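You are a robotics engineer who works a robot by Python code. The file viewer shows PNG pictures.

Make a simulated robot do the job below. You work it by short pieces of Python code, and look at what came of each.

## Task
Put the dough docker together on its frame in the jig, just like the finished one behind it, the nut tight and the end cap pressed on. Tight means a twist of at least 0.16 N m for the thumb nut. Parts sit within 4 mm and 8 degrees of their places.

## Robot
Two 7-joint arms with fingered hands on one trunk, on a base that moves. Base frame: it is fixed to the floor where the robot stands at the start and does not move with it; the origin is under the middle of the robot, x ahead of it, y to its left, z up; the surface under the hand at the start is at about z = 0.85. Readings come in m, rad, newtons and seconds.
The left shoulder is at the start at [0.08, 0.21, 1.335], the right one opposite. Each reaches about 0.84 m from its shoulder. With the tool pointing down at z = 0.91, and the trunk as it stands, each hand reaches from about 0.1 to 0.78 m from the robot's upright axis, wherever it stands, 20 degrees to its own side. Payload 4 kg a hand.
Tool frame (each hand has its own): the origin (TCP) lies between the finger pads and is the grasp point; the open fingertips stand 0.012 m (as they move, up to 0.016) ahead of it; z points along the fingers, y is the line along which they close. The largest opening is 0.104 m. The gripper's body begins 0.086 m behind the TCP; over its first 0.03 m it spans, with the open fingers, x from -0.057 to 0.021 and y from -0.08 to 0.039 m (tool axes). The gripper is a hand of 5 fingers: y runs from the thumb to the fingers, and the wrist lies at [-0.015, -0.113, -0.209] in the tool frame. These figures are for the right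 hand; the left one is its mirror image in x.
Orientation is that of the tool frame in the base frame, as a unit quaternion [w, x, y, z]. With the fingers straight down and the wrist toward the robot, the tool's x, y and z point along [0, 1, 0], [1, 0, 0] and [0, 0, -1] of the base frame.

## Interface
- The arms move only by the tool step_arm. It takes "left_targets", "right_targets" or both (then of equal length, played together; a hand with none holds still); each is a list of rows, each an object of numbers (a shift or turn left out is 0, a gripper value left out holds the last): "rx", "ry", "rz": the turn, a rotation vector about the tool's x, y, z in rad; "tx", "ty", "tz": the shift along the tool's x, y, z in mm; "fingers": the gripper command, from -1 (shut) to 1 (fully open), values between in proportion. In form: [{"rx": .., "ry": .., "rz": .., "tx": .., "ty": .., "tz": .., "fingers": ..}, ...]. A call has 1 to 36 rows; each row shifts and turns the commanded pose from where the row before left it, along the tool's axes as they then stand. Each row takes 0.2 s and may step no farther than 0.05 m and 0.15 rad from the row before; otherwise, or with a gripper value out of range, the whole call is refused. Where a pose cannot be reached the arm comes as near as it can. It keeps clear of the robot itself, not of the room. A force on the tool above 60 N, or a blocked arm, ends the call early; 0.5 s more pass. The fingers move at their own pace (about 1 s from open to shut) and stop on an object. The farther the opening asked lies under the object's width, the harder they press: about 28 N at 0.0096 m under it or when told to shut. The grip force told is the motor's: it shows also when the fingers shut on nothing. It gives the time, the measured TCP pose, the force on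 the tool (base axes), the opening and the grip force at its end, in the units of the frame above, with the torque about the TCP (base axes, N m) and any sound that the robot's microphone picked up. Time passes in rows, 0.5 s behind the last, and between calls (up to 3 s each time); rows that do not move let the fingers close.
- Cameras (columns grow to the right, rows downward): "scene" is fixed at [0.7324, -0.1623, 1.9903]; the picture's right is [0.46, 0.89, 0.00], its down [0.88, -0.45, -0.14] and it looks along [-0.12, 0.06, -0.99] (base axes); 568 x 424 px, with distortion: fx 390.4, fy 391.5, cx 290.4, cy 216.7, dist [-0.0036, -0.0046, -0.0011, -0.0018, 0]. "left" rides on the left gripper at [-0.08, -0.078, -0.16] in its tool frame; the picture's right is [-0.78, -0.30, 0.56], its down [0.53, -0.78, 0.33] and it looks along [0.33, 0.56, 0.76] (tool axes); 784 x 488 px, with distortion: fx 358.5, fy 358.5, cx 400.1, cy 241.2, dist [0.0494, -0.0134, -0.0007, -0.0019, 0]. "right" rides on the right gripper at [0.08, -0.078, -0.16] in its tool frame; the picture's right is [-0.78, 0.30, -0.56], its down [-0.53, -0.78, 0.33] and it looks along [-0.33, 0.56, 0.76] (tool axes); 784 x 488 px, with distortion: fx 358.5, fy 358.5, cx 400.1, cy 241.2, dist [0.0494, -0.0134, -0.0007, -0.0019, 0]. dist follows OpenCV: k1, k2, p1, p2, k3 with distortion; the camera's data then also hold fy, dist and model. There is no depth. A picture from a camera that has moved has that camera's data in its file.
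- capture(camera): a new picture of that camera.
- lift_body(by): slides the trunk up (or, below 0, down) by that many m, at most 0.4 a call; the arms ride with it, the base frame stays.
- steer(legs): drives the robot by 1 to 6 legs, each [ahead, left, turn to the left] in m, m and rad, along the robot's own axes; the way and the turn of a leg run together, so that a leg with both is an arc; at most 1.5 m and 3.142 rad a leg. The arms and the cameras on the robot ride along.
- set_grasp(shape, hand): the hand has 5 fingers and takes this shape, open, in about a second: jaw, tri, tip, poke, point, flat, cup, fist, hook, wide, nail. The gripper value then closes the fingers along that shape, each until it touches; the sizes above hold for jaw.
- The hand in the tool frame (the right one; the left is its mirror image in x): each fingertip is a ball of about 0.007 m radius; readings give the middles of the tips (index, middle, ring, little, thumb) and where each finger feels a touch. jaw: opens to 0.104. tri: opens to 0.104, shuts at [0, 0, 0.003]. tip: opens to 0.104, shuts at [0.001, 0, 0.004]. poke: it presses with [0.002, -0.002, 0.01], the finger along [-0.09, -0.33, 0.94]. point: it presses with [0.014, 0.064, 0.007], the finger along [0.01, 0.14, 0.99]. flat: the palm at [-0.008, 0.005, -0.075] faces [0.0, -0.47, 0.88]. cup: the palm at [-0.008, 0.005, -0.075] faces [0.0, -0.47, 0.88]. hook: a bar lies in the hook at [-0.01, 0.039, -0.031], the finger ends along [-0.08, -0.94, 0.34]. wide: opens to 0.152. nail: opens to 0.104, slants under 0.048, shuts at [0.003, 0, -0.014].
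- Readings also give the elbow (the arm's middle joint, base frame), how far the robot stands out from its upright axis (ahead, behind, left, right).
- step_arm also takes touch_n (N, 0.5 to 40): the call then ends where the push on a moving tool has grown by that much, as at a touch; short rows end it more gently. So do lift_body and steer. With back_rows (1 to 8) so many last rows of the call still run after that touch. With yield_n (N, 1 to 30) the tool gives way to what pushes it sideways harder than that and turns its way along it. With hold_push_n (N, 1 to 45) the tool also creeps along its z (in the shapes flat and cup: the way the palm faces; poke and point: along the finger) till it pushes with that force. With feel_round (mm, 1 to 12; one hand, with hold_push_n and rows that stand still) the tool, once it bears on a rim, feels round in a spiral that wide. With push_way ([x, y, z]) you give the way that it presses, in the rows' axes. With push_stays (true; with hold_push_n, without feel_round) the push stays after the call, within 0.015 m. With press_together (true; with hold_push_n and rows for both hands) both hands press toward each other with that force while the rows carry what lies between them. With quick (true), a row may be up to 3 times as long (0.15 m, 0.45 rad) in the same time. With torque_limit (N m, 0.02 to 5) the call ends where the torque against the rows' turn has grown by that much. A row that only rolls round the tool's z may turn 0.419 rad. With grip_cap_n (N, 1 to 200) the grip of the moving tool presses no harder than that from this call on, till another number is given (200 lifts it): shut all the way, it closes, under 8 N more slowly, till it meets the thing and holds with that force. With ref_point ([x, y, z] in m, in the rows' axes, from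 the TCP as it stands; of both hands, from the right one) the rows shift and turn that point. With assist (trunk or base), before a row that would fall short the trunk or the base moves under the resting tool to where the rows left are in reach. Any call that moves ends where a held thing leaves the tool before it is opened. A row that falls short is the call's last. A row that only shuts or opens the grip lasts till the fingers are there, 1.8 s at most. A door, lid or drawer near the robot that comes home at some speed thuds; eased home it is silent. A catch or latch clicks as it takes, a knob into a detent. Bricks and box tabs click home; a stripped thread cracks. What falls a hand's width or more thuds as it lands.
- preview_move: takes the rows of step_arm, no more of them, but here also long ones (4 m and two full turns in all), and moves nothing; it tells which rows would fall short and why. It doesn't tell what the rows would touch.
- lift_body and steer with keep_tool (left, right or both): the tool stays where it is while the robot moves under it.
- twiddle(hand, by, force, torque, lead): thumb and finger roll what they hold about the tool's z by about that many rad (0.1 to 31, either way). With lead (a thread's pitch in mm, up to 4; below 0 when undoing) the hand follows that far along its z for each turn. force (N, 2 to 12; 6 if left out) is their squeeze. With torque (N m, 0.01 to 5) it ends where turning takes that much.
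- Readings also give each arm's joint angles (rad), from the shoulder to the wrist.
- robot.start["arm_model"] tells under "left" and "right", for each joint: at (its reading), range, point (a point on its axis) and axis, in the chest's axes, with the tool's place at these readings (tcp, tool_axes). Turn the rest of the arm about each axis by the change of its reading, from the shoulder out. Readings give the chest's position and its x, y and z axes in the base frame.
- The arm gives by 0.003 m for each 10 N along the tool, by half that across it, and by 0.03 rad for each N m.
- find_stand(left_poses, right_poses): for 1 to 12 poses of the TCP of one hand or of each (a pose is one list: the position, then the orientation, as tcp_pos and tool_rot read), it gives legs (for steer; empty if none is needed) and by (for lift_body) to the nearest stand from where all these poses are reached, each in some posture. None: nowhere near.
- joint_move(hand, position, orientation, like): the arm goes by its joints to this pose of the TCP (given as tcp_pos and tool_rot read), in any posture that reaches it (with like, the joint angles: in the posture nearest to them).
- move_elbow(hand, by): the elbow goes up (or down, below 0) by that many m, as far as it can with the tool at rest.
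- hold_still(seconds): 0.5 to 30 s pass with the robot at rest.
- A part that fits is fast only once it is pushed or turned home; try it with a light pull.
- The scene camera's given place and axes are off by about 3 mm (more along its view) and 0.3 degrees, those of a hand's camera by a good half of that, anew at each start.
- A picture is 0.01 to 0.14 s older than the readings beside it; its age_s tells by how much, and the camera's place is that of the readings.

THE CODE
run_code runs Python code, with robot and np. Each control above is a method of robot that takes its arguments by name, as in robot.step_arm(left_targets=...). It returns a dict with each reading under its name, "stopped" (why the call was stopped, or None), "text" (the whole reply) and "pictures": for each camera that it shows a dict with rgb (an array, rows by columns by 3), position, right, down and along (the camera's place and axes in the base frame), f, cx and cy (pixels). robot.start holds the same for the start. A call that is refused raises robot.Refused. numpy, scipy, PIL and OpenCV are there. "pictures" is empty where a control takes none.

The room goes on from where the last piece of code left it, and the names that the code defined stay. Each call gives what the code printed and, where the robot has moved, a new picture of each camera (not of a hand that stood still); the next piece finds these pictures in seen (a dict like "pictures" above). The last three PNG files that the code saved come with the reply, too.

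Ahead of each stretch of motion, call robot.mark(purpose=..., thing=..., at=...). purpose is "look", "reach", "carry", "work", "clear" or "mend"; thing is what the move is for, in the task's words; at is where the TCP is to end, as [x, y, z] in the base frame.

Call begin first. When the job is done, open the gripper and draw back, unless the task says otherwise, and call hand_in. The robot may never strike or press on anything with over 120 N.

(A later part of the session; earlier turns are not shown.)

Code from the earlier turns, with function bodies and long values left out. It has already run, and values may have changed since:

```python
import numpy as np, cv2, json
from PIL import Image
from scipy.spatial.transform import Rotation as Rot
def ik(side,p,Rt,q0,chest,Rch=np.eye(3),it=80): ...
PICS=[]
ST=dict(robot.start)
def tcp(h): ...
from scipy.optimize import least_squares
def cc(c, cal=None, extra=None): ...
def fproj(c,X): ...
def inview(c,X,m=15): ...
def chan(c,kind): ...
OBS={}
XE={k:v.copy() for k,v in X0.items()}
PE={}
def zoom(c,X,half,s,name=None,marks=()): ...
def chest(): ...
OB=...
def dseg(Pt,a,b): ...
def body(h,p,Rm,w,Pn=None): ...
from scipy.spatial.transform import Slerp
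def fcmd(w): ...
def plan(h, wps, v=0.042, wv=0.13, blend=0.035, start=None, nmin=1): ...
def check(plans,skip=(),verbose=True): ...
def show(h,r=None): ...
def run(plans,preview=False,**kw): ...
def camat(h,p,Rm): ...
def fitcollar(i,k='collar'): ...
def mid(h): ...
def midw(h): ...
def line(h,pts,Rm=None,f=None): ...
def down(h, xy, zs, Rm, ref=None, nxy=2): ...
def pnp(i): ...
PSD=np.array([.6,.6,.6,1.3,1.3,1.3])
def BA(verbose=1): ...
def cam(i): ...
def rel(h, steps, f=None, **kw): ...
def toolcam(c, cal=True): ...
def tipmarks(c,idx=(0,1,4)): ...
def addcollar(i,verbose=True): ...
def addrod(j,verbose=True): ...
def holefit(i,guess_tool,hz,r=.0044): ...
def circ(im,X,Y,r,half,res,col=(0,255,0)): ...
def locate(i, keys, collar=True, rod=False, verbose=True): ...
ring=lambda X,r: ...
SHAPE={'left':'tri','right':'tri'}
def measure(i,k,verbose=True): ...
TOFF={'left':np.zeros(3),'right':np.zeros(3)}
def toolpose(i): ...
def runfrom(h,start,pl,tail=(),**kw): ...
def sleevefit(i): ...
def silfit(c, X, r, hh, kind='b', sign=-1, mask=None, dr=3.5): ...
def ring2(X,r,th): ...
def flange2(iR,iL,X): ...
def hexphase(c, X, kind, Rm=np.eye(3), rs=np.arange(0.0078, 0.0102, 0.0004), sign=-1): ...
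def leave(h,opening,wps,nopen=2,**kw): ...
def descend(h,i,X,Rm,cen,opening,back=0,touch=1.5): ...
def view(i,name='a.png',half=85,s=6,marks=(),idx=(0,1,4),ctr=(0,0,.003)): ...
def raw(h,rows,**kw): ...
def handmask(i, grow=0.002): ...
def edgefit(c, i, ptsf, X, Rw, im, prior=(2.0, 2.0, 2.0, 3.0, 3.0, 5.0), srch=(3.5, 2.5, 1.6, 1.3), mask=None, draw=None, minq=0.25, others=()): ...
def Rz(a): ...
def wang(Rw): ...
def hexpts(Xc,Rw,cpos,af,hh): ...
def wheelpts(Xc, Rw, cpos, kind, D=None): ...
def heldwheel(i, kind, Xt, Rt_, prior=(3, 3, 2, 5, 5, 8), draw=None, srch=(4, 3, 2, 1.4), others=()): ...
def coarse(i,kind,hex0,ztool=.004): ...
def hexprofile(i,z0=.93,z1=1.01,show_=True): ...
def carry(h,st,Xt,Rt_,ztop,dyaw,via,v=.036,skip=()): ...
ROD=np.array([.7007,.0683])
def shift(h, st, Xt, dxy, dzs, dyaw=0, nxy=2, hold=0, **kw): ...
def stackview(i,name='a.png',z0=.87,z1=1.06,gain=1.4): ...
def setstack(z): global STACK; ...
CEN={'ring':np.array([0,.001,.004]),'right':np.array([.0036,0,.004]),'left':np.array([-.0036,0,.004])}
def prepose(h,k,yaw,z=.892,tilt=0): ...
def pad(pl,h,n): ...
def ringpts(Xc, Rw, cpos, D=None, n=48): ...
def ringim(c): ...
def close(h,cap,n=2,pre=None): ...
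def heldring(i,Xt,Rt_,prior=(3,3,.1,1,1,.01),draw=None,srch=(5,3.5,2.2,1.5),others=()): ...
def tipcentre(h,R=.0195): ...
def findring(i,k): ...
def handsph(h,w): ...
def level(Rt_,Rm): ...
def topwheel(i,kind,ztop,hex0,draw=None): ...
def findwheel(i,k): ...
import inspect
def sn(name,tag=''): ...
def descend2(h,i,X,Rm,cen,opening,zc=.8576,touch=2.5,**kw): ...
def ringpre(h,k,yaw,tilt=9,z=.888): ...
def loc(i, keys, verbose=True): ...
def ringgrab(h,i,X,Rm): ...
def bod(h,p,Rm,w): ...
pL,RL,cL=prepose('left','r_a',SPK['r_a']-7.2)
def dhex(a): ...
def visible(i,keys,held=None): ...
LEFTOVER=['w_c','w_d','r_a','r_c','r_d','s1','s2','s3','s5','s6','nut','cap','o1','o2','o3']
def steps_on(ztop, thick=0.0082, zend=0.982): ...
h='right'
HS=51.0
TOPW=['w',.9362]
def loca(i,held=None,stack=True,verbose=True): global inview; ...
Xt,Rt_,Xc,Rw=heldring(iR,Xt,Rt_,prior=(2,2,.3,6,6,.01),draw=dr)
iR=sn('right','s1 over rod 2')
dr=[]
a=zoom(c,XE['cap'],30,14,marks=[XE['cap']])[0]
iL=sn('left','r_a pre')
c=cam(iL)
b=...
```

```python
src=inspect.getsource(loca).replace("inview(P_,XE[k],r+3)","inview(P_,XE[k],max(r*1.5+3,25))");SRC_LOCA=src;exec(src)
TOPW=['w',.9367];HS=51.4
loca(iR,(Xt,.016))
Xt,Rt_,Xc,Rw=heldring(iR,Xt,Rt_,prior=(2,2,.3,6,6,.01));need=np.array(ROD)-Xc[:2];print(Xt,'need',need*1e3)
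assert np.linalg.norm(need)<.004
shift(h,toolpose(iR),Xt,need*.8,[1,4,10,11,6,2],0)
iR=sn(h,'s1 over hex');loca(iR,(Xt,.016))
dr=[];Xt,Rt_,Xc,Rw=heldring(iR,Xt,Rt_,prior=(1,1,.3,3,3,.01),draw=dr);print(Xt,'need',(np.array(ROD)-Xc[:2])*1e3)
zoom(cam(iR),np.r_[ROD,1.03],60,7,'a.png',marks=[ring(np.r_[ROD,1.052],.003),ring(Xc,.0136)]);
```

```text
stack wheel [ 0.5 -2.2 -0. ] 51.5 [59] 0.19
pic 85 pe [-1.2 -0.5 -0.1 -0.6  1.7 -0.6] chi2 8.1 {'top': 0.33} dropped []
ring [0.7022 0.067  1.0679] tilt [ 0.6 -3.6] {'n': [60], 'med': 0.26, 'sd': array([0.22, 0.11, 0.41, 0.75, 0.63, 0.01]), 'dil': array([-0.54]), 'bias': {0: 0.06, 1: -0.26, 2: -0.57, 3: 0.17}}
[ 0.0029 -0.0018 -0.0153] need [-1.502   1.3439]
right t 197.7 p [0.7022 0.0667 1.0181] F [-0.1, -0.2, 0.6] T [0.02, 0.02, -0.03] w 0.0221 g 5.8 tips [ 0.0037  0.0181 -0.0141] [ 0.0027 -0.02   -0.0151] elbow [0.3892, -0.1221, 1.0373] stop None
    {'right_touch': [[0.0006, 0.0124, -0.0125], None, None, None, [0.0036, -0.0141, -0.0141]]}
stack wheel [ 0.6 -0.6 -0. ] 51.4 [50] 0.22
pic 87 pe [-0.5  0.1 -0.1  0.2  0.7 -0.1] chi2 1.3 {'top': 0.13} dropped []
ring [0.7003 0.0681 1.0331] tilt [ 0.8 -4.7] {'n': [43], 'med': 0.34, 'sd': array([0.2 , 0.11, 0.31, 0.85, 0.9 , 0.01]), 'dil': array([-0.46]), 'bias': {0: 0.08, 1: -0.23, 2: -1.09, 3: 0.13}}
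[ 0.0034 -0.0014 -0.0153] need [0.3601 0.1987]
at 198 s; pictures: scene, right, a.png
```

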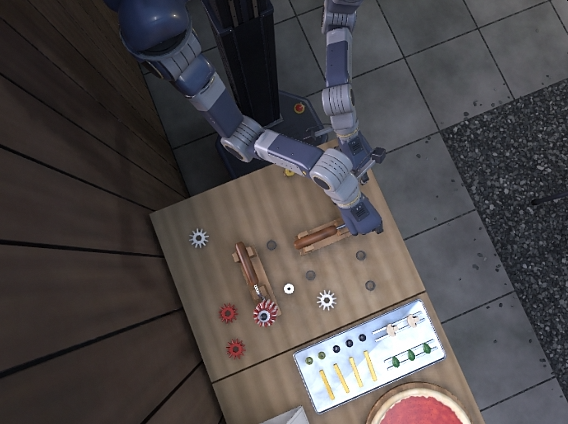

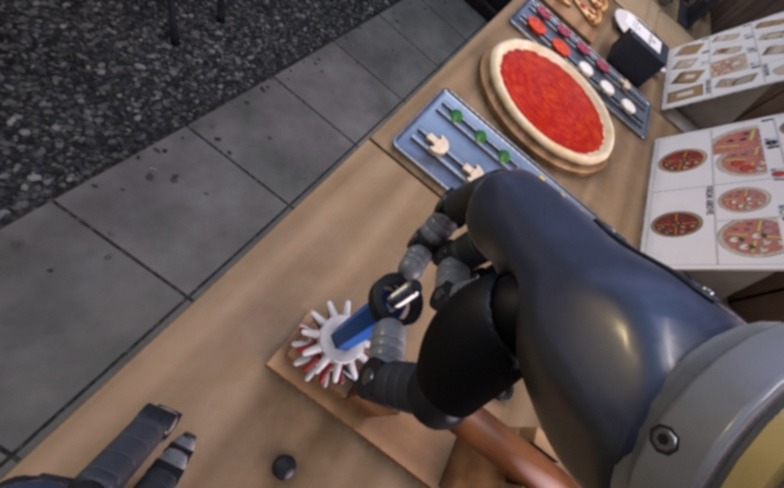

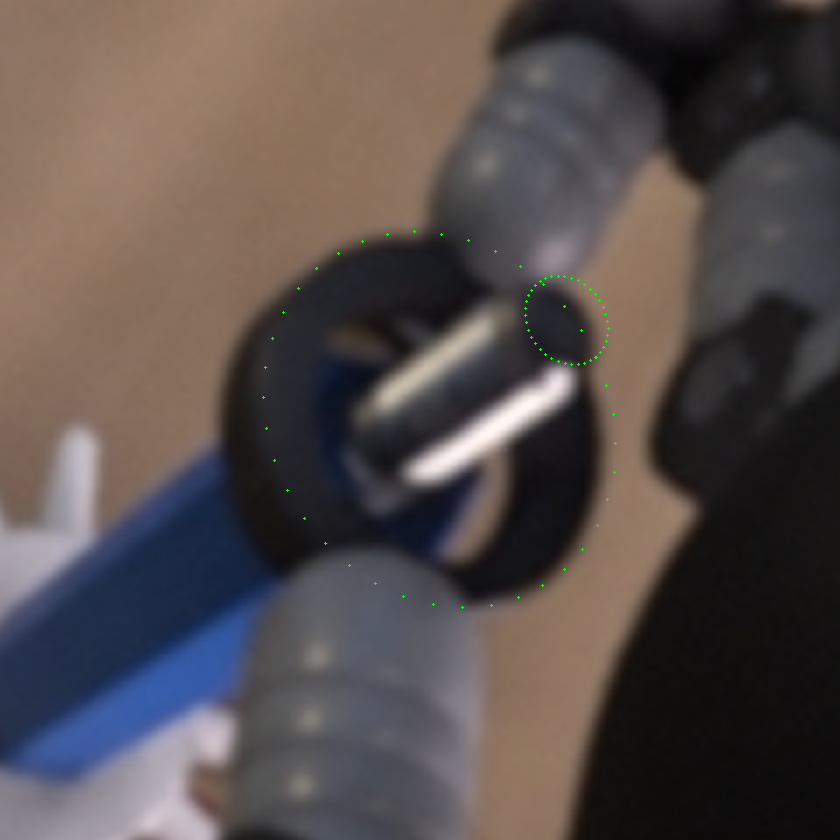

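```python
def ringon(h,i,Xt,need,ztop):
    gap=(ztop-.0085-1.0235)*1e3;s=[max(gap,.2)]+[1,1,1,1.2,1.5,2,3];rest=(ztop-1.011)*1e3-sum(s);n=int(np.ceil(rest/4));s+=[rest/n]*n
    r=shift(h,toolpose(i),Xt,need,s,0,nxy=1,touch_n=2.5)
    j=sn(h,'ring on hex');a=zoom(cam(j),np.r_[ROD,.99],90,4)[0];Image.fromarray(a).save('a.png')
    return j,(not r['stopped']) and ST[h+'_grip_force']>3.5 and abs(ST[h+'_width']-.022)<.003,a
iR,ok,a=ringon(h,iR,Xt,[.0002,.0001],Xc[2]);print(ok)
if ok:
    robot.mark(purpose='clear',thing='third spacer ring',at=[.70,.067,1.09])
    raw(h,[dict(fingers=fcmd(.04))],grip_cap_n=12)
    iR=sn(h,'s1 released');b=zoom(cam(iR),np.r_[ROD,.99],90,4)[0];Image.fromarray(np.hstack([a,b])).save('a.png')
```

```text
right t 200.3 p [0.7028 0.0675 0.9961] F [-0.8, -0.3, 0.1] T [0.0, 0.01, 0.0] w 0.0221 g 5.3 tips [ 0.0037  0.0181 -0.0141] [ 0.0027 -0.02   -0.0151] elbow [0.3791, -0.1239, 1.0314] stop None
    {'right_touch': [[0.0013, 0.0133, -0.0124], None, None, None, [0.0039, -0.0143, -0.0139]]}
True
right t 201.8 p [0.7027 0.0675 0.9962] F [-0.2, 0.4, 0.1] T [-0.02, -0.03, 0.0] w 0.0401 g 0.1 tips [ 0.0013  0.027  -0.0127] [ 0.0028 -0.0279 -0.0151] elbow [0.3791, -0.1239, 1.0314] stop None
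at 202 s; pictures: scene, right, a.png
```

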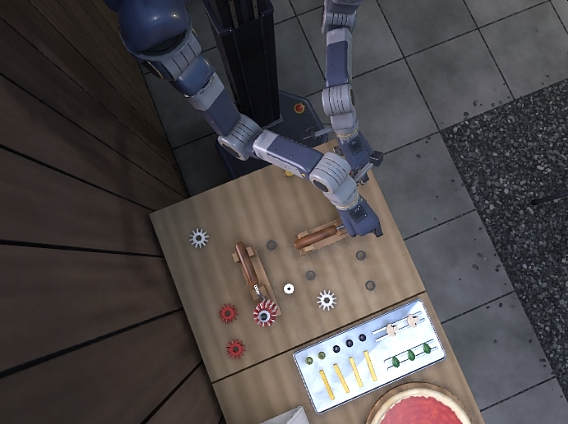

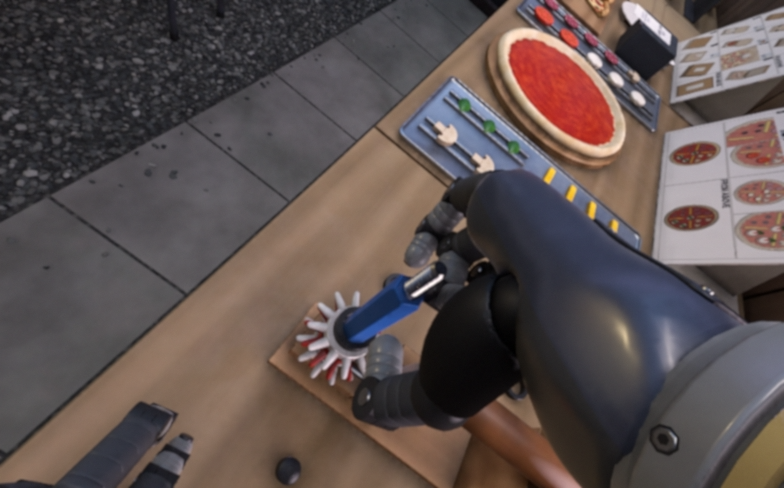

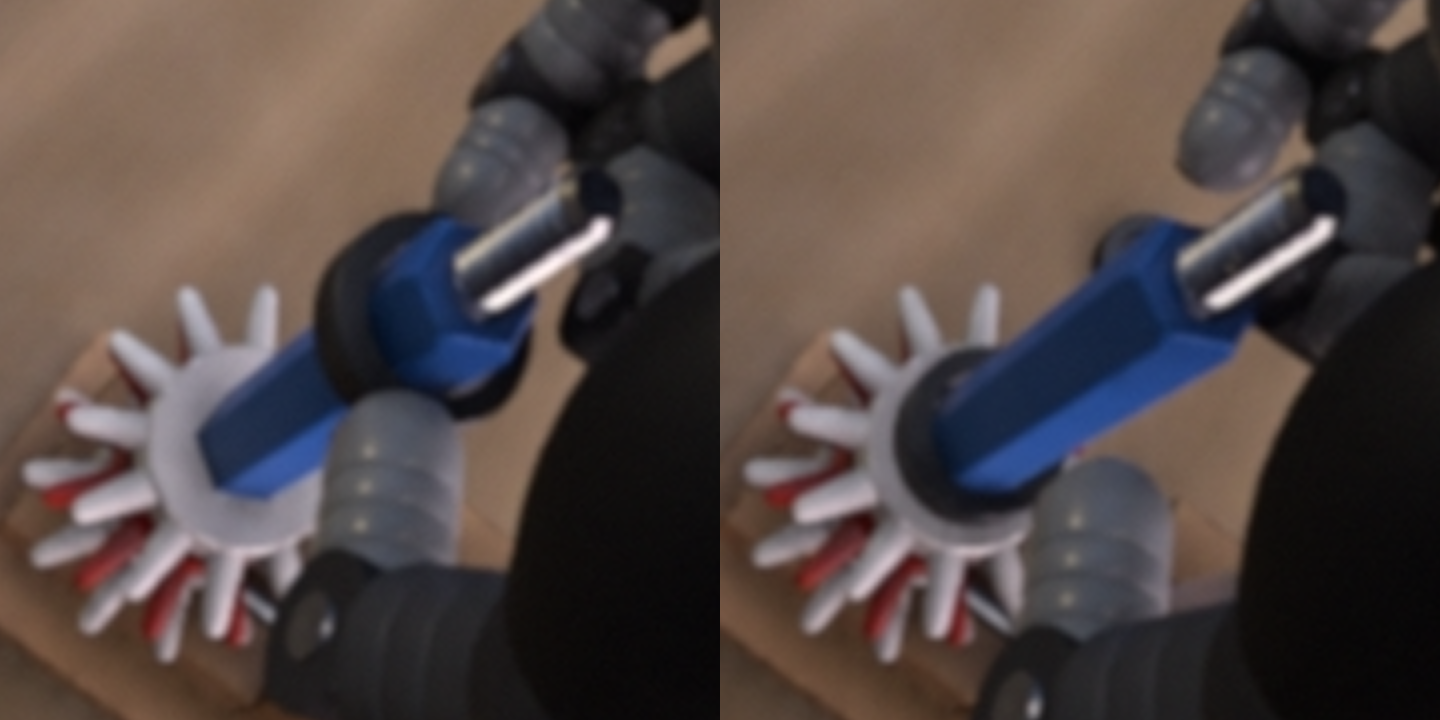

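```python
setstack(.946);h='right'
for t in(9,12,15):
    s=''
    for yw in(0,10,20,30,40,50):
        pR,RR=ringpre(h,'s3',yw,t,z=.8575);q,e,Pn=ik(h,pR,RR,ST[h+'_joint angles'],*chest())
        C,r,nm=body(h,pR,RR,.04,Pn);o=[]
        for k,(a_,b_,rr) in OB.items():
            d=dseg(C,a_,b_)-r-rr;j=d.argmin();o.append((round(d[j],3),k,nm[j]))
        s+=f' | {yw}: e{q[3]:.1f} {e*1e3:.0f} {min(o)[0]} {min(o)[1]}-{min(o)[2]}'
    print(t,s)
```

```text
9  | 0: e1.1 0 0.004 handle-hand | 10: e1.1 0 0.016 handle-hand | 20: e1.0 0 0.025 post-hand | 30: e0.9 0 0.03 mhandle-hand | 40: e0.8 0 0.012 roller-wrist | 50: e0.6 0 -0.006 roller-wrist
12  | 0: e1.1 0 0.008 handle-hand | 10: e1.1 0 0.02 post-hand | 20: e1.0 0 0.026 post-hand | 30: e0.9 0 0.023 mhandle-hand | 40: e0.7 0 0.003 roller-wrist | 50: e0.6 0 -0.016 roller-wrist
15  | 0: e1.1 0 0.012 handle-hand | 10: e1.0 0 0.021 post-hand | 20: e0.9 0 0.023 mhandle-hand | 30: e0.8 0 0.017 mhandle-hand | 40: e0.7 0 -0.005 roller-wrist | 50: e0.5 0 -0.025 roller-wrist
at 202 s; pictures: none, as the robot has not moved
```

```python
h='right'
pR,RR=ringpre(h,'s3',24,9,z=.89);p0,R0=tcp(h)
plR=plan(h,[(p0+[0,0,.095],R0,.04),(np.array([.76,-.08,1.075]),RR,.038),(pR+[0,0,.10],RR,.038),(pR,RR,.038)],v=.038,blend=.03)
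w,e=check({h:plR},skip=('core','rod'));w2,_=check({h:plR[3:]});assert w[h][0]>.012 and w2[h][0]>.012 and e<.001
robot.mark(purpose='reach',thing='fourth spacer ring',at=[float(v) for v in pR])
run({h:plR},grip_cap_n=12)
h='left'
iL=sn(h,'r_a pre');loc(iL,['cap','r_a']);XW,hx=findwheel(iL,'r_a')
robot.mark(purpose='reach',thing='second red spiked wheel',at=[float(XW[0]),float(XW[1]),.862])
descend(h,iL,XW,RL,CEN[h],.076,back=1.0)
close(h,5,n=3)
iL=sn(h,'r_a gripped');loc(iL,['cap'])
Xt,Rt_=coarse(iL,'r',hx-4,.007);dr=[];Xt,Rt_,Xc,Rw=heldwheel(iL,'r',Xt,Rt_,draw=dr);print(Xt)
Image.fromarray(dr[0]).save('a.png')
```

```text
clearance {'right': (np.float64(0.028), 'post', 'hand', 12)} ik 0.0 rows 14
clearance {'right': (np.float64(0.028), 'post', 'hand', 9)} ik 0.0 rows 11
right t 205.6 p [ 0.7781 -0.1217  0.8772] F [-0.6, 0.8, -0.1] T [0.02, 0.02, -0.02] w 0.0375 g 0.1 tips [ 0.0023  0.0263 -0.0147] [ 0.0009 -0.027  -0.0148] elbow [0.3931, -0.1786, 1.0322] stop None
   off [ 0.9 -1.8  2.4] mm [-0.16 -0.28 -0.12] deg
    {"right joints allow a turn about the tool's z of": [2.094, -1.047]}
pic 90 pe [-0.  -0.   0.5 -0.2 -0.1 -1.5] chi2 4.8 {'cap': 0.18, 'r_a': 0.18} dropped []
r_a [-0.058   0.239  -0.0025] 58.1300206408971 [95] 0.33
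left t 208.9 p [0.5495 0.1178 0.8625] F [-0.1, -0.7, 0.7] T [0.01, -0.04, 0.03] w 0.0761 g 0.0 tips [-0.0083  0.0451  0.0034] [-0.0002 -0.0467  0.0029] elbow [0.1765, 0.2709, 1.0087] stop None
    {'a touch in row 11; it went on from row 14': ''}
left t 211.4 p [0.5509 0.1187 0.865 ] F [0.0, 0.2, 3.9] T [-0.02, 0.03, -0.01] w 0.0276 g 5.2 tips [-0.0098  0.0183  0.0043] [ 0.0015 -0.026   0.0033] elbow [0.1781, 0.2731, 1.0077] stop None
    {'left_touch': [[-0.0089, 0.0163, 0.008], None, None, None, [-0.0001, -0.0222, 0.0074]]}
[[-0.0098, 0.0183, 0.0043], [0.0086, 0.0264, 0.004]] [0.0015, -0.026, 0.0033]
pic 91 pe [-1.3 -0.   0.3  0.1  1.4  0.3] chi2 6.5 {'cap': 0.08} dropped []
wheel [0.5457 0.113  0.8561] hex,tilt (np.float64(52.4703702928709), array([ 1.6, -0.3])) {'n': [72], 'med': 0.22, 'sd': array([0.24, 0.28, 0.67, 0.37, 0.66, 0.15]), 'dil': array([0.35]), 'bias': {0: -0.05, 1: 0.02, 2: -0.04}}
[-0.0026 -0.0034  0.0093]
at 211 s; pictures: scene, right, left, a.png
```

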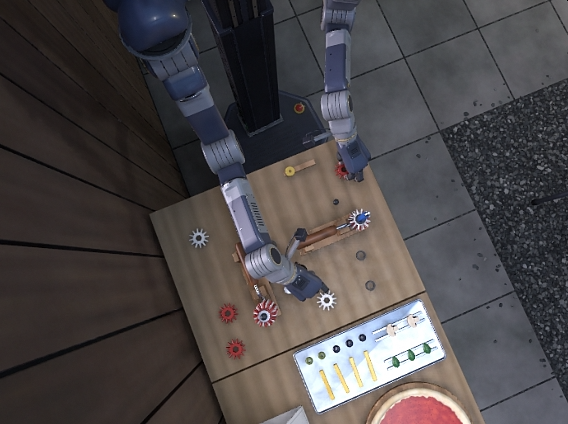

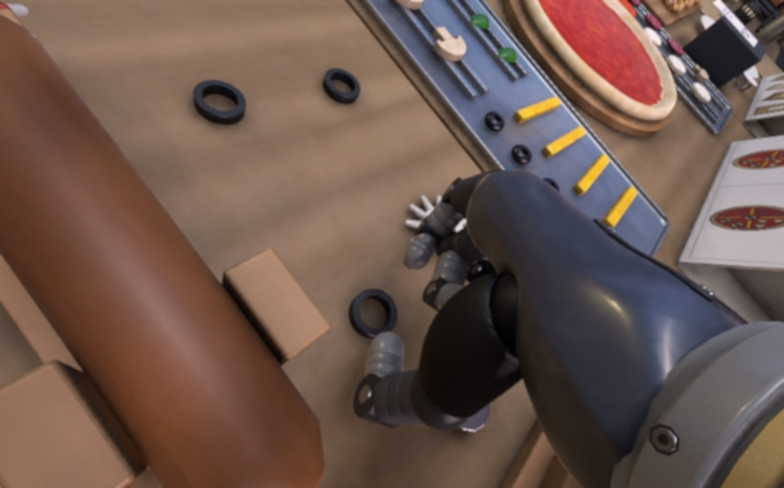

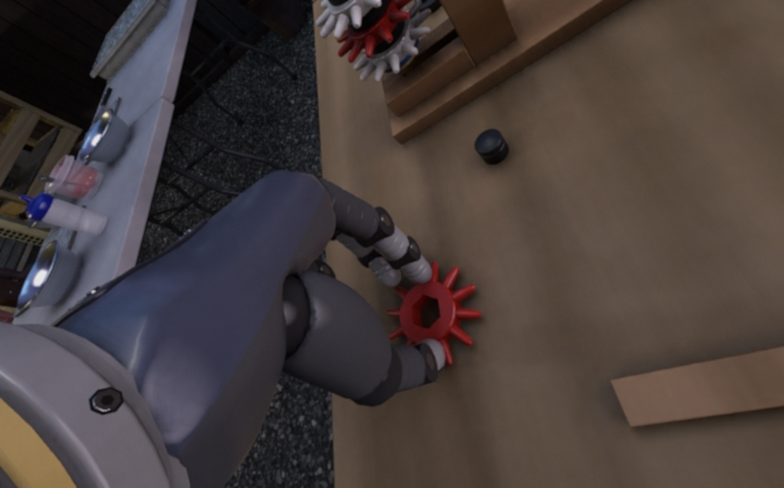

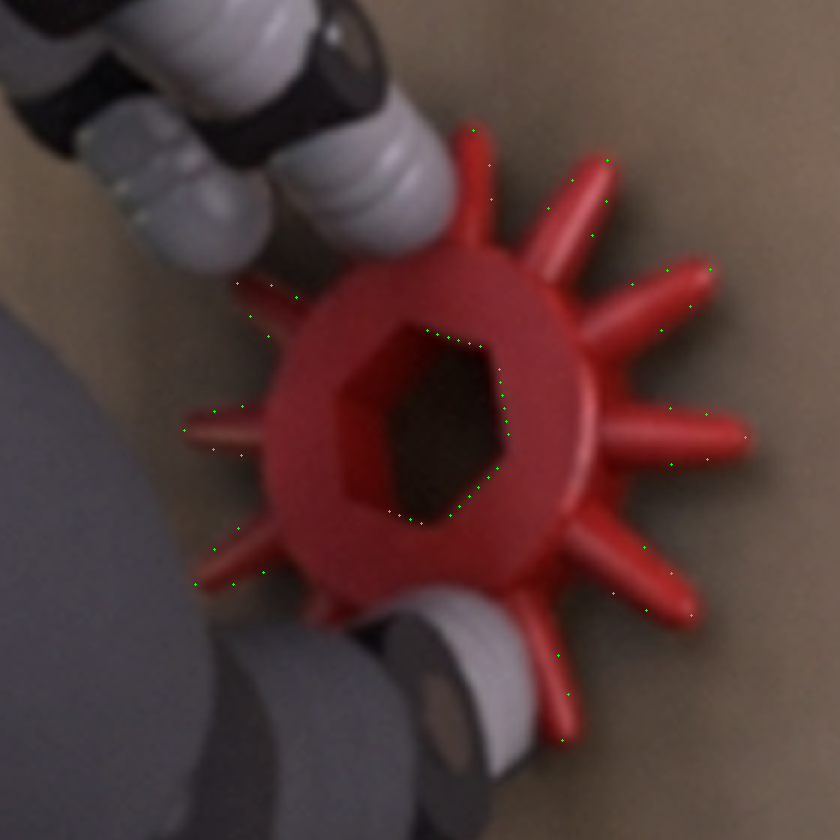

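```python
p,Rm=toolpose(iL);c=cam(iL);d=Xc-c['position'];X0=c['position']+d*(.8582-c['position'][2])/d[2]
Xt,Rt_,Xc,Rw=heldwheel(iL,'r',Rm.T@(X0-p),Rm.T@Rz(52.5),prior=(2,2,.2,.5,.5,3));print(Xt)
robot.mark(purpose='carry',thing='second red spiked wheel',at=[.705,.072,1.075])
rel(h,[(0,0,2),(0,0,4),(0,0,6),(0,0,3)])
iL=sn(h,'r_a lifted');loc(iL,['cap'])
dr=[];Xt,Rt_,Xc,Rw=heldwheel(iL,'r',Xt,Rt_,prior=(2,2,.6,5,5,5),draw=dr);print(Xt,ST['left_fingertips'])
Image.fromarray(dr[0]).save('a.png')
```

```text
wheel [0.5458 0.1132 0.8556] hex,tilt (np.float64(52.369733464015475), array([0.5, 0.1])) {'n': [73], 'med': 0.22, 'sd': array([0.24, 0.26, 0.62, 0.32, 0.61, 0.15]), 'dil': array([0.49]), 'bias': {0: 0.05, 1: 0.01, 2: -0.08}}
[-0.0025 -0.0033  0.0098]
left t 212.7 p [0.5502 0.1167 0.8772] F [0.2, 0.0, -0.3] T [0.0, -0.03, 0.0] w 0.0267 g 5.6 tips [-0.0104  0.0167  0.0057] [ 0.0007 -0.0254  0.0033] elbow [0.1812, 0.2657, 1.0033] stop None
    {'left_touch': [[-0.009, 0.0152, 0.0081], [0.0103, 0.0223, 0.0098], None, None, [0.0009, -0.0217, 0.0065]]}
pic 92 pe [-0.3 -0.1  0.  -0.1  0.3  0.1] chi2 0.3 {'cap': 0.02} dropped []
wheel [0.5455 0.1123 0.8688] hex,tilt (np.float64(51.85485206694908), array([ 1.3, -0.5])) {'n': [68], 'med': 0.26, 'sd': array([0.22, 0.25, 0.56, 0.42, 0.5 , 0.16]), 'dil': array([0.34]), 'bias': {0: 0.11, 1: -0.08, 2: -0.21}}
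[-0.0026 -0.0035  0.0095] [[-0.0104, 0.0167, 0.0057], [0.0074, 0.0238, 0.0029], [0.025, -0.0061, -0.063], [0.0354, -0.0061, -0.0697], [0.0007, -0.0254, 0.0033]]
at 213 s; pictures: scene, left, a.png
```

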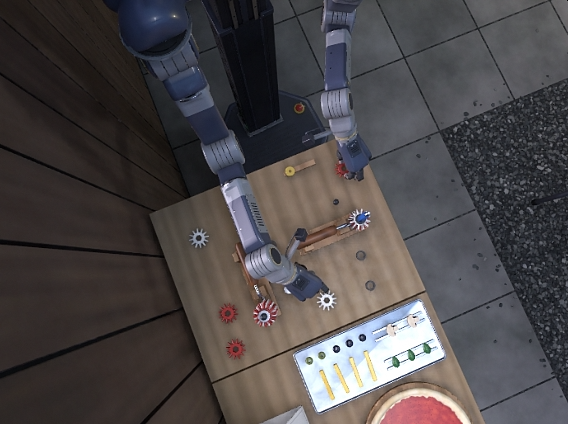

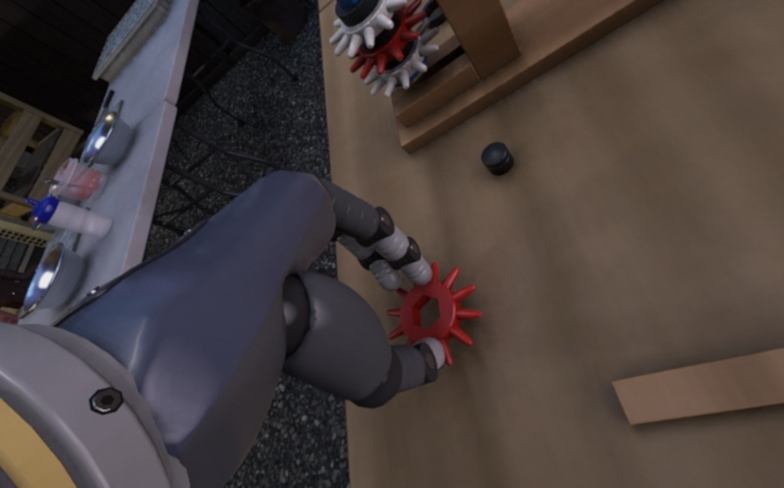

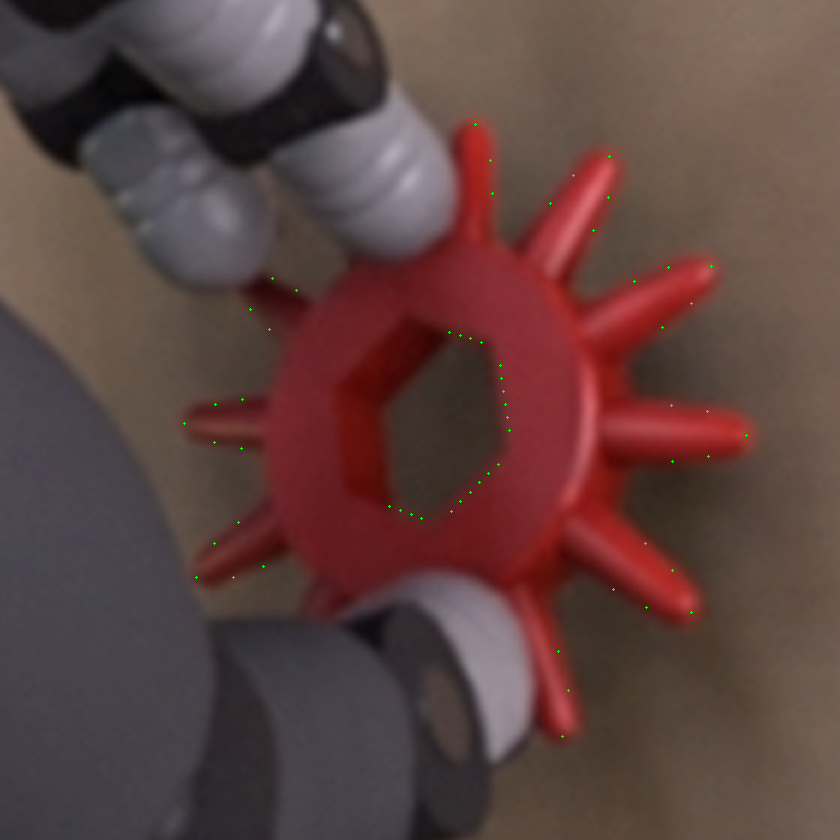

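```python
def pin(i,Xt,z):
    t=toolcam(PICS[i]);o=t['position']+TOFF[PICS[i]['name']];d=Xt-o;X=o+d*(z-o[2])/d[2];p,Rm=toolpose(i);return X,p+Rm@X
Xp,_=pin(iL,Xt,.0072);print(Xp)
LEFTOVER.remove('r_a')
st=toolpose(iL);p=st[0]
Rl=st[1].T@Rz(wang(Rw)[0]);Rl=Slerp([0,1],Rot.from_matrix([Rl,Rt_]))(.5).as_matrix() if Rot.from_matrix(Rl.T@Rt_).magnitude()<.2 else Rt_
carry(h,st,Xp,Rl,1.068,dhex(wang(Rw)[0]),[(p+[0,0,.06],0),(np.array([.60,.10,1.06]),.6)],v=.034)
iL=sn(h,'r_a over rod');loca(iL,(Xp,.03))
dr=[];Xt,Rt_,Xc,Rw=heldwheel(iL,'r',Xt,Rt_,prior=(1.5,1.5,1.5,3,3,3),draw=dr);Xp,Xc=pin(iL,Xt,.0072);print(Xt,Xp,'need',(np.array(ROD)-Xc[:2])*1e3,dhex(wang(Rw)[0]))
Image.fromarray(dr[0]).save('a.png')
```

```text
[-0.0036 -0.0045  0.0072]
clearance {'left': (np.float64(0.016), 'rod', 'tip', 10)} ik 0.0002 rows 11
left t 215.6 p [0.7061 0.0757 1.0752] F [0.5, -0.1, -0.4] T [0.0, -0.03, -0.01] w 0.0267 g 5.1 tips [-0.0104  0.0167  0.0057] [ 0.0007 -0.0254  0.0033] elbow [0.4168, 0.1819, 1.0524] stop None
    {'left_touch': [[-0.0085, 0.0149, 0.0089], [0.0108, 0.0222, 0.0112], None, None, [0.0008, -0.0212, 0.0089]]}
stack wheel [ 2.4 -0.3 -0. ] 51.5 [62] 0.17
pic 93 pe [ 0.8  1.4 -0.1  2.4 -1.9 -2.6] chi2 19.3 {'w_d': 0.16, 's3': 0.09, 's5': 0.08, 's6': 0.05, 'cap': 0.07, 'o1': 0.13, 'o2': 0.01, 'o3': 0.05} dropped ['top']
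wheel [0.7005 0.0707 1.065 ] hex,tilt (np.float64(51.86510936696028), array([ 0.4, -1. ])) {'n': [69], 'med': 0.2, 'sd': array([0.23, 0.26, 0.59, 0.39, 0.53, 0.16]), 'dil': array([0.29]), 'bias': {0: 0.09, 1: -0.04, 2: -0.06}}
[-0.0028 -0.0034  0.0095] [-0.0038 -0.0044  0.0072] need [ 1.1571 -1.2801] -0.4651093669602844
at 216 s; pictures: scene, left, a.png
```

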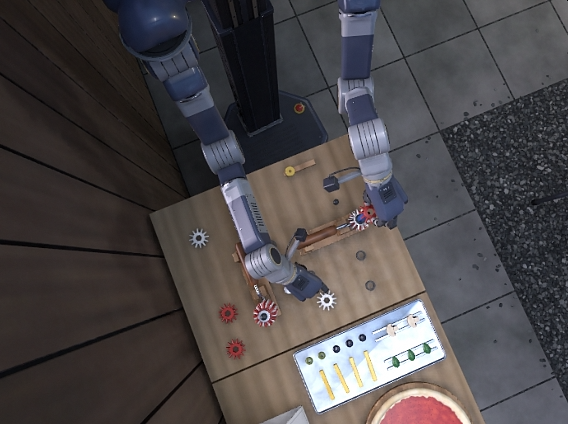

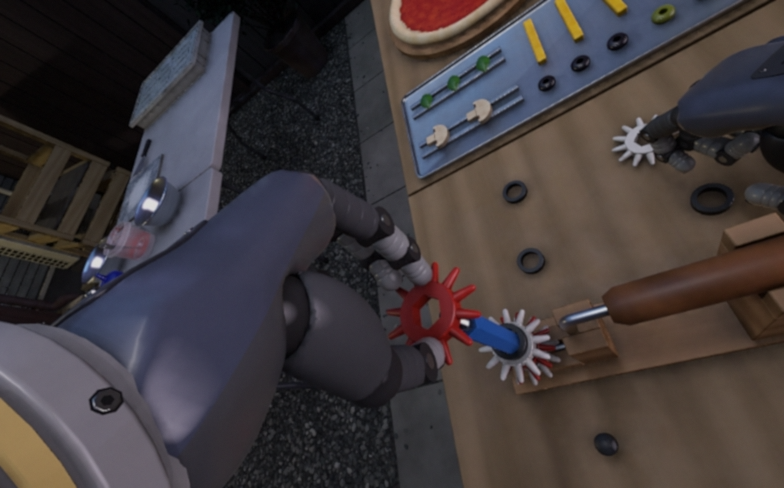

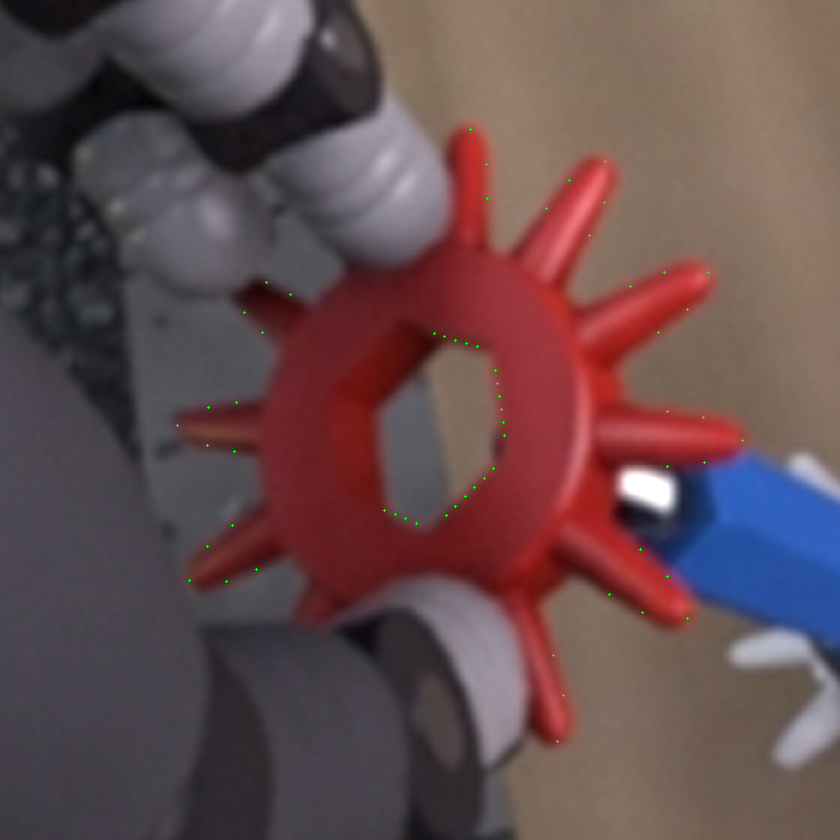

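```python
shift(h,toolpose(iL),Xp,(np.array(ROD)-Xc[:2])*.7,[2,7,12,9,3],dhex(wang(Rw)[0]))
iL=sn(h,'r_a over hex');loca(iL,(Xp,.03))
dr=[];Xt,Rt_,Xc,Rw=heldwheel(iL,'r',Xt,Rt_,prior=(1,1,1,2,2,3),draw=dr);Xp,Xc=pin(iL,Xt,.0072);print(Xt,Xp,Xc,'need',(np.array(ROD)-Xc[:2])*1e3,dhex(wang(Rw)[0]))
topwheel(iL,'w',.9367,HS)
zoom(cam(iL),np.r_[ROD,1.03],60,7,'a.png',marks=[ring(np.r_[ROD,1.052],.003),ring(Xc,.0155)]);
```

```text
left t 217.0 p [0.7063 0.0735 1.0409] F [0.1, -1.5, 0.4] T [0.02, 0.01, 0.01] w 0.0267 g 4.6 tips [-0.0104  0.0167  0.0057] [ 0.0007 -0.0254  0.0033] elbow [0.3964, 0.189, 1.038] stop None
    {'left_touch': [[-0.0088, 0.0143, 0.0092], [0.0098, 0.0221, 0.0114], None, None, [0.0011, -0.0224, 0.0083]]}
stack wheel [-1.4 -0.1 -0. ] 51.7 [56] 0.2
pic 94 pe [-0.2 -0.6 -0.2 -3.  -0.2 -0.6] chi2 17.0 {'w_d': 0.38, 's3': 0.21, 's5': 0.06, 's6': 0.05, 'cap': 0.17, 'o1': 0.22, 'o2': 0.16, 'top': 0.5} dropped []
wheel [0.702  0.0702 1.0319] hex,tilt (np.float64(51.3653572527408), array([ 0.4, -1.1])) {'n': [74], 'med': 0.22, 'sd': array([0.21, 0.22, 0.51, 0.47, 0.51, 0.18]), 'dil': array([0.18]), 'bias': {0: 0.06, 1: -0.03, 2: -0.03}}
[-0.003  -0.0035  0.0091] [-0.0038 -0.0044  0.0072] [0.7012 0.0693 1.0338] need [-0.5286 -1.0333] 0.03464274725919836
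top wheel [0.7009 0.0683 0.9354] (np.float64(51.588816565483334), array([-0.3, -0.2])) [59] 0.16
at 217 s; pictures: scene, left, a.png
```

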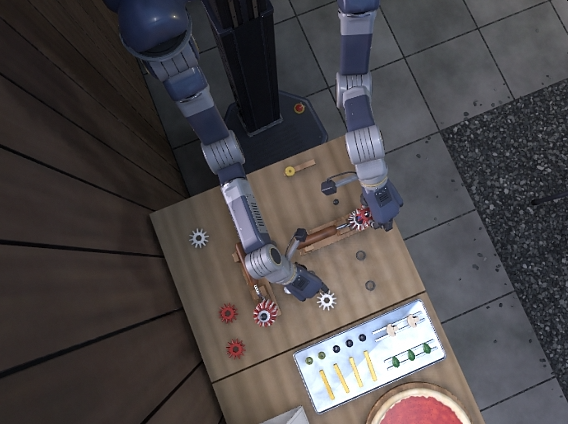

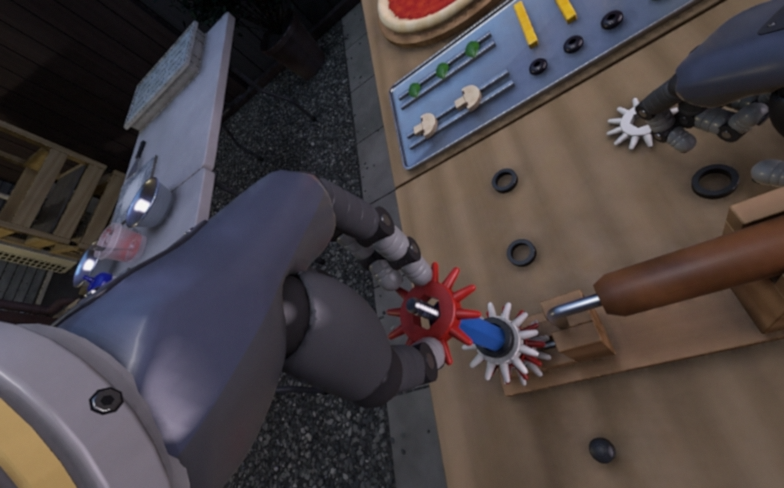

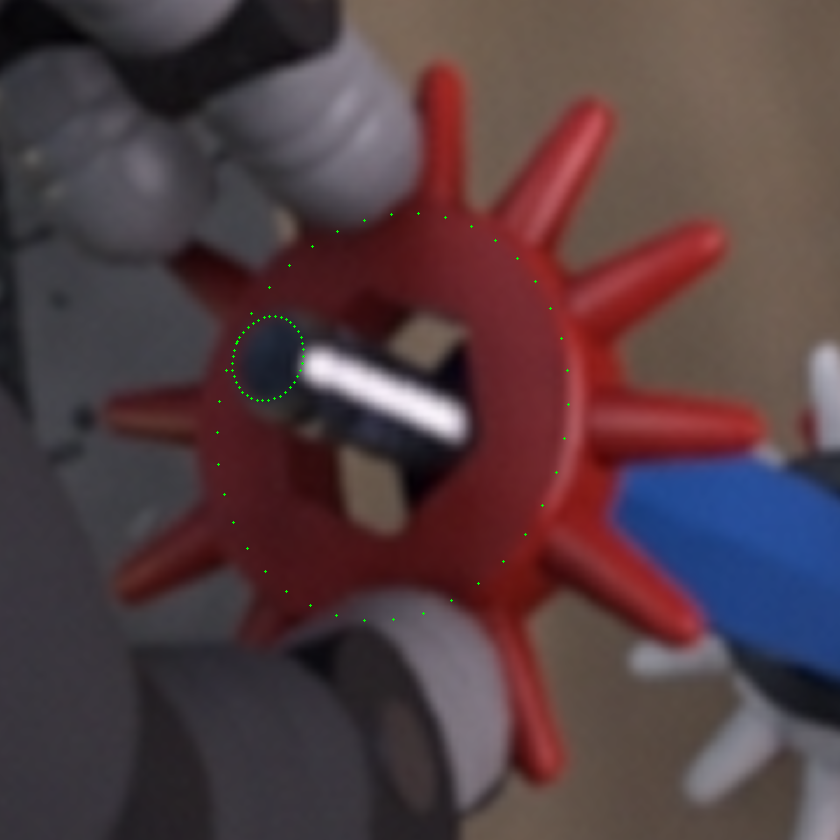

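```python
def wheelon(h,i,Xt,need,ztop,kind,name,zseat,zend=.982,dyaw=0):
    global HS
    r=shift(h,toolpose(i),Xt,need,[.2]+steps_on(ztop-.0002,zend=zend),dyaw,nxy=1,touch_n=2.5)
    j=sn(h,name+' on hex');a=view(j,'a.png',half=90,s=4,idx=None)
    X2=heldwheel(j,kind,Xt,Rt_,prior=(1,1,1,2,2,3))[2]
    if r['stopped'] or ST[h+'_grip_force']<3 or X2[2]>zend+.005:print('NOT ON');return j,False
    robot.mark(purpose='clear',thing=name,at=[float(v) for v in tcp(h)[0]+[0,0,.1]])
    raw(h,[dict(fingers=fcmd(.075))])
    j=sn(h,name+' released');b=view(j,None,half=90,s=4,idx=None);Image.fromarray(np.hstack([a,b])).save('a.png')
    loca(j,stack=False);X,HS=topwheel(j,kind,zseat,HS);TOPW[:]=[kind,zseat];setstack(zseat);return j,True
iL,ok=wheelon(h,iL,Xp,[-.0005,-.0012],Xc[2],'r','second red spiked wheel',.9531)
```

```text
left t 220.7 p [0.7076 0.0726 0.9907] F [0.4, -0.2, 0.6] T [0.0, -0.02, 0.03] w 0.0251 g 5.4 tips [-0.0104  0.0167  0.0057] [ 0.0009 -0.0255  0.0039] elbow [0.369, 0.2027, 1.0249] stop None
    {'left_touch': [[-0.0088, 0.0146, 0.0096], [0.0093, 0.0228, 0.0114], None, None, [0.0016, -0.0233, 0.0084]]}
wheel [0.7016 0.0686 0.9805] hex,tilt (np.float64(50.96173857542), array([-0.3, -0.9])) {'n': [63], 'med': 0.3, 'sd': array([0.26, 0.29, 0.65, 0.53, 0.61, 0.21]), 'dil': array([0.12]), 'bias': {0: -0.02, 1: 0.15, 2: -0.05}}
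left t 221.9 p [0.7076 0.0725 0.9909] F [0.3, 0.0, 0.8] T [0.05, -0.02, -0.01] w 0.0771 g 0.1 tips [-0.0082  0.0451  0.0038] [-0.0002 -0.0462  0.0032] elbow [0.3712, 0.2011, 1.0217] stop None
pic 96 pe [-0.1 -0.4 -0.1 -1.5  0.5 -0.7] chi2 8.8 {'s3': 0.33, 's5': 0.11, 's6': 0.1, 'cap': 0.16, 'o1': 0.22} dropped ['w_d']
top wheel [0.7012 0.0683 0.9525] (np.float64(52.356621279808586), array([ 0.2, -0.6])) [60] 0.24
at 222 s; pictures: scene, left, a.png
```

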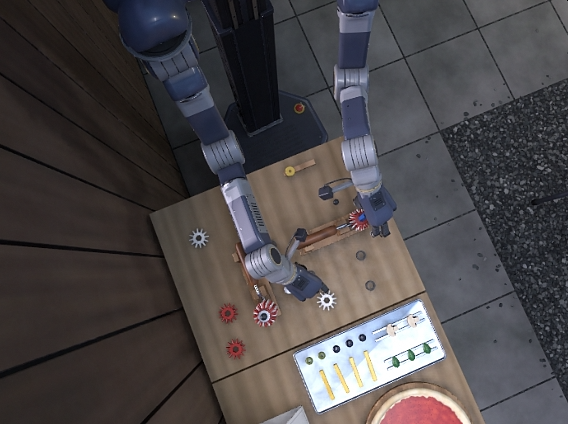

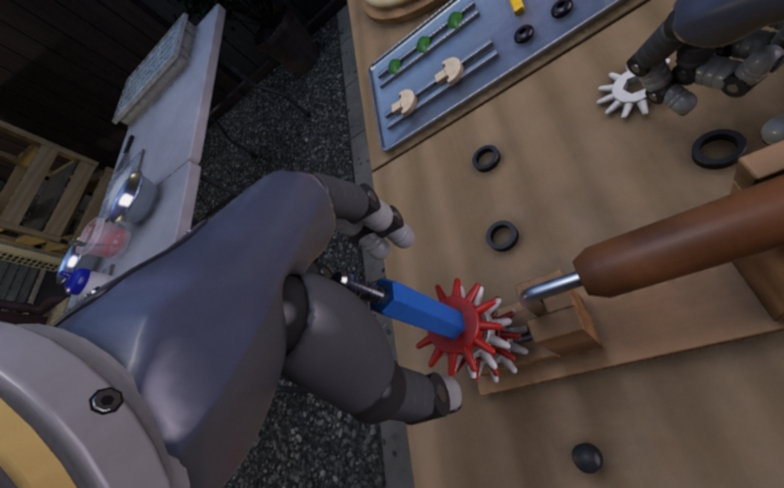

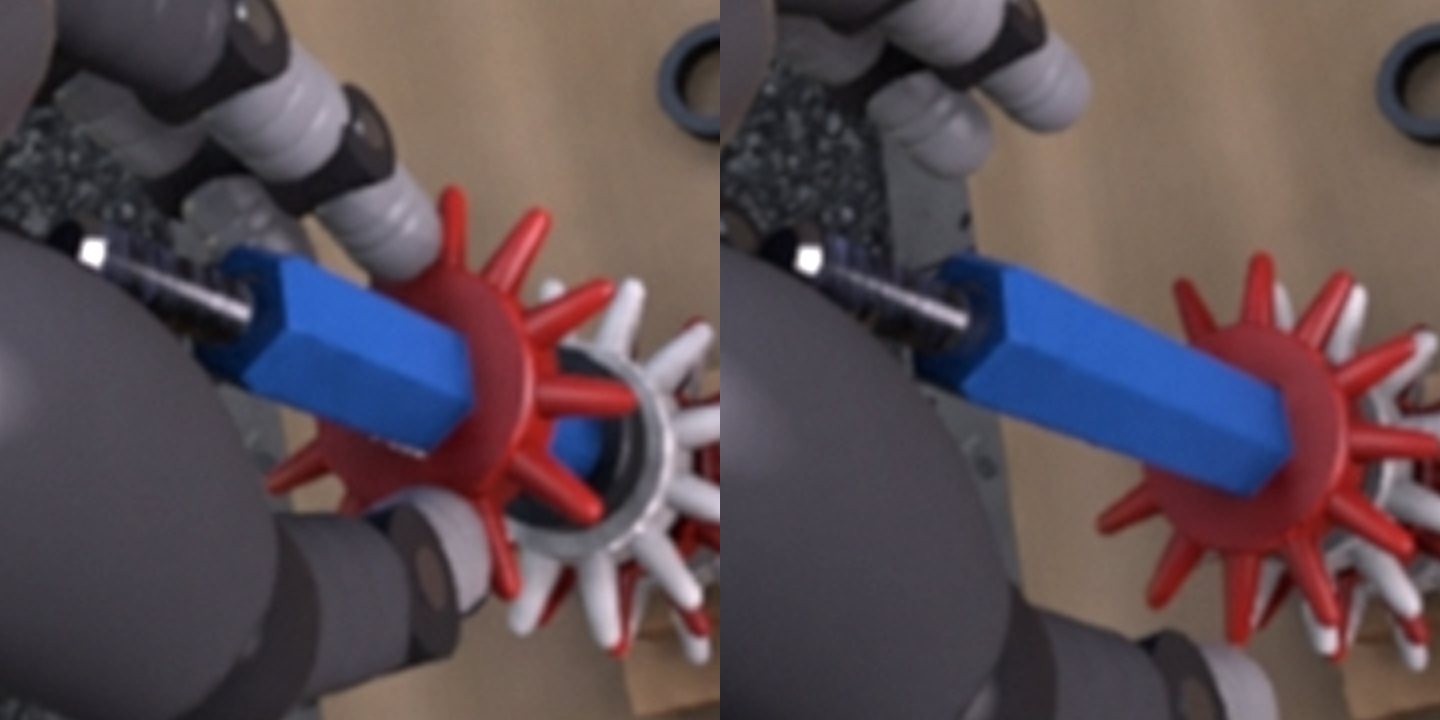

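```python
def scanring(h,k,yaws,tilts,w=.04,dch=(0,0,0),z=.8575,shape='nail',skip=()):
    old=SHAPE[h];SHAPE[h]=shape;ch,Rch=chest();ch=ch+dch
    for t in tilts:
        s=''
        for yw in yaws:
            p,Rm=ringpre(h,k,yw,t,z=z);q,e,Pn=ik(h,p,Rm,ST[h+'_joint angles'],ch,Rch,it=150)
            C,r,nm=body(h,p,Rm,w,Pn);o=[]
            for kk,(a_,b_,rr) in OB.items():
                if kk in skip:continue
                d=dseg(C,a_,b_)-r-rr;j=d.argmin();o.append((round(d[j]*1e3),kk,nm[j]))
            d=(C[:,1]-(-0.49-0.075*(C[:,0]-0.52)))-r;j=d.argmin();o.append((round(d[j]*1e3),'wall',nm[j]))
            m=min(o);s+=f' | {yw}:'+(f'X{e*1e3:.0f}' if e>1e-3 else f'e{q[3]:.1f}')+f' {m[0]}'+(f' {m[1]}-{m[2]}' if m[0]<15 else '')
        print(h[0],k,'t',t,s)
    SHAPE[h]=old
scanring('right','s2',[-45,-30,-15,0,15,30,45,60],[0,9])
scanring('left','s2',[-30,-15,0,15,30,45,60],[9,15])
setstack(.98)
scanring('right','s5',[0,15,30,45,60,75],[9,15]);scanring('left','s5',[-30,-15,0,15,30],[9,15])
scanring('right','s6',[-15,0,15,30,45],[9,15]);scanring('left','s6',[-30,-15,0,15,30],[9,15])
setstack(.953)
```

```text
r s2 t 0  | -45:e1.6 -17 mpost-hand | -30:e1.6 -18 mpost-hand | -15:e1.7 -13 mpost-hand | 0:e1.7 -13 mpost-hand | 15:e1.6 -17 mpost-hand | 30:e1.5 -21 mpost-hand | 45:e1.5 -23 mpost-hand | 60:e1.3 -26 mpost-hand
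r s2 t 9  | -45:e1.6 -20 mpost-hand | -30:e1.7 -27 mpost-hand | -15:e1.7 -24 mpost-hand | 0:e1.6 -25 mpost-hand | 15:e1.6 -31 mpost-hand | 30:e1.5 -36 mpost-hand | 45:e1.3 -33 mpost-hand | 60:e1.2 -32 mhandle-hand
l s2 t 9  | -30:e0.9 -9 post-hand | -15:e0.9 -9 post-hand | 0:e0.8 -11 post-hand | 15:e0.7 -6 post-hand | 30:e0.5 7 post-hand | 45:X2 12 mpost-hand | 60:X25 1 mpost-hand
l s2 t 15  | -30:e0.9 -16 post-hand | -15:e1.0 -15 post-hand | 0:e0.9 -16 post-hand | 15:e0.8 -7 post-hand | 30:e0.6 7 post-hand | 45:e0.3 14 mpost-hand | 60:X15 4 mpost-hand
r s5 t 9  | 0:e0.9 -8 core-cam | 15:e0.8 -19 core-cam | 30:e0.7 -2 core-cam | 45:e0.6 22 | 60:e0.2 33 | 75:X19 36
r s5 t 15  | 0:e0.9 -14 rod-cam | 15:e0.8 -10 rod-cam | 30:e0.7 12 core-cam | 45:e0.4 35 | 60:X8 41 | 75:X33 48
l s5 t 9  | -30:e0.8 -8 core-cam | -15:e0.9 -20 rod-wrist | 0:e0.9 -33 core-hand | 15:e0.9 -36 core-hand | 30:e0.8 -23 stack-hand
l s5 t 15  | -30:e0.7 -4 core-cam | -15:e0.9 -5 stack-hand | 0:e0.9 -23 stack-hand | 15:e0.9 -46 core-hand | 30:e0.9 -34 stack-hand
r s6 t 9  | -15:e0.1 32 | 0:e0.1 53 | 15:X5 55 | 30:X19 59 | 45:X38 73
r s6 t 15  | -15:e0.2 40 | 0:e0.2 47 | 15:X8 57 | 30:X26 65 | 45:X48 72
l s6 t 9  | -30:X20 31 | -15:X7 9 rod-fore | 0:e0.1 -14 rod-fore | 15:X3 -22 rod-fore | 30:X13 -5 rod-fore
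l s6 t 15  | -30:X27 43 | -15:X10 23 | 0:e0.1 -4 rod-fore | 15:e0.2 -31 rod-fore | 30:X3 -17 rod-fore
at 222 s; pictures: none, as the robot has not moved
```

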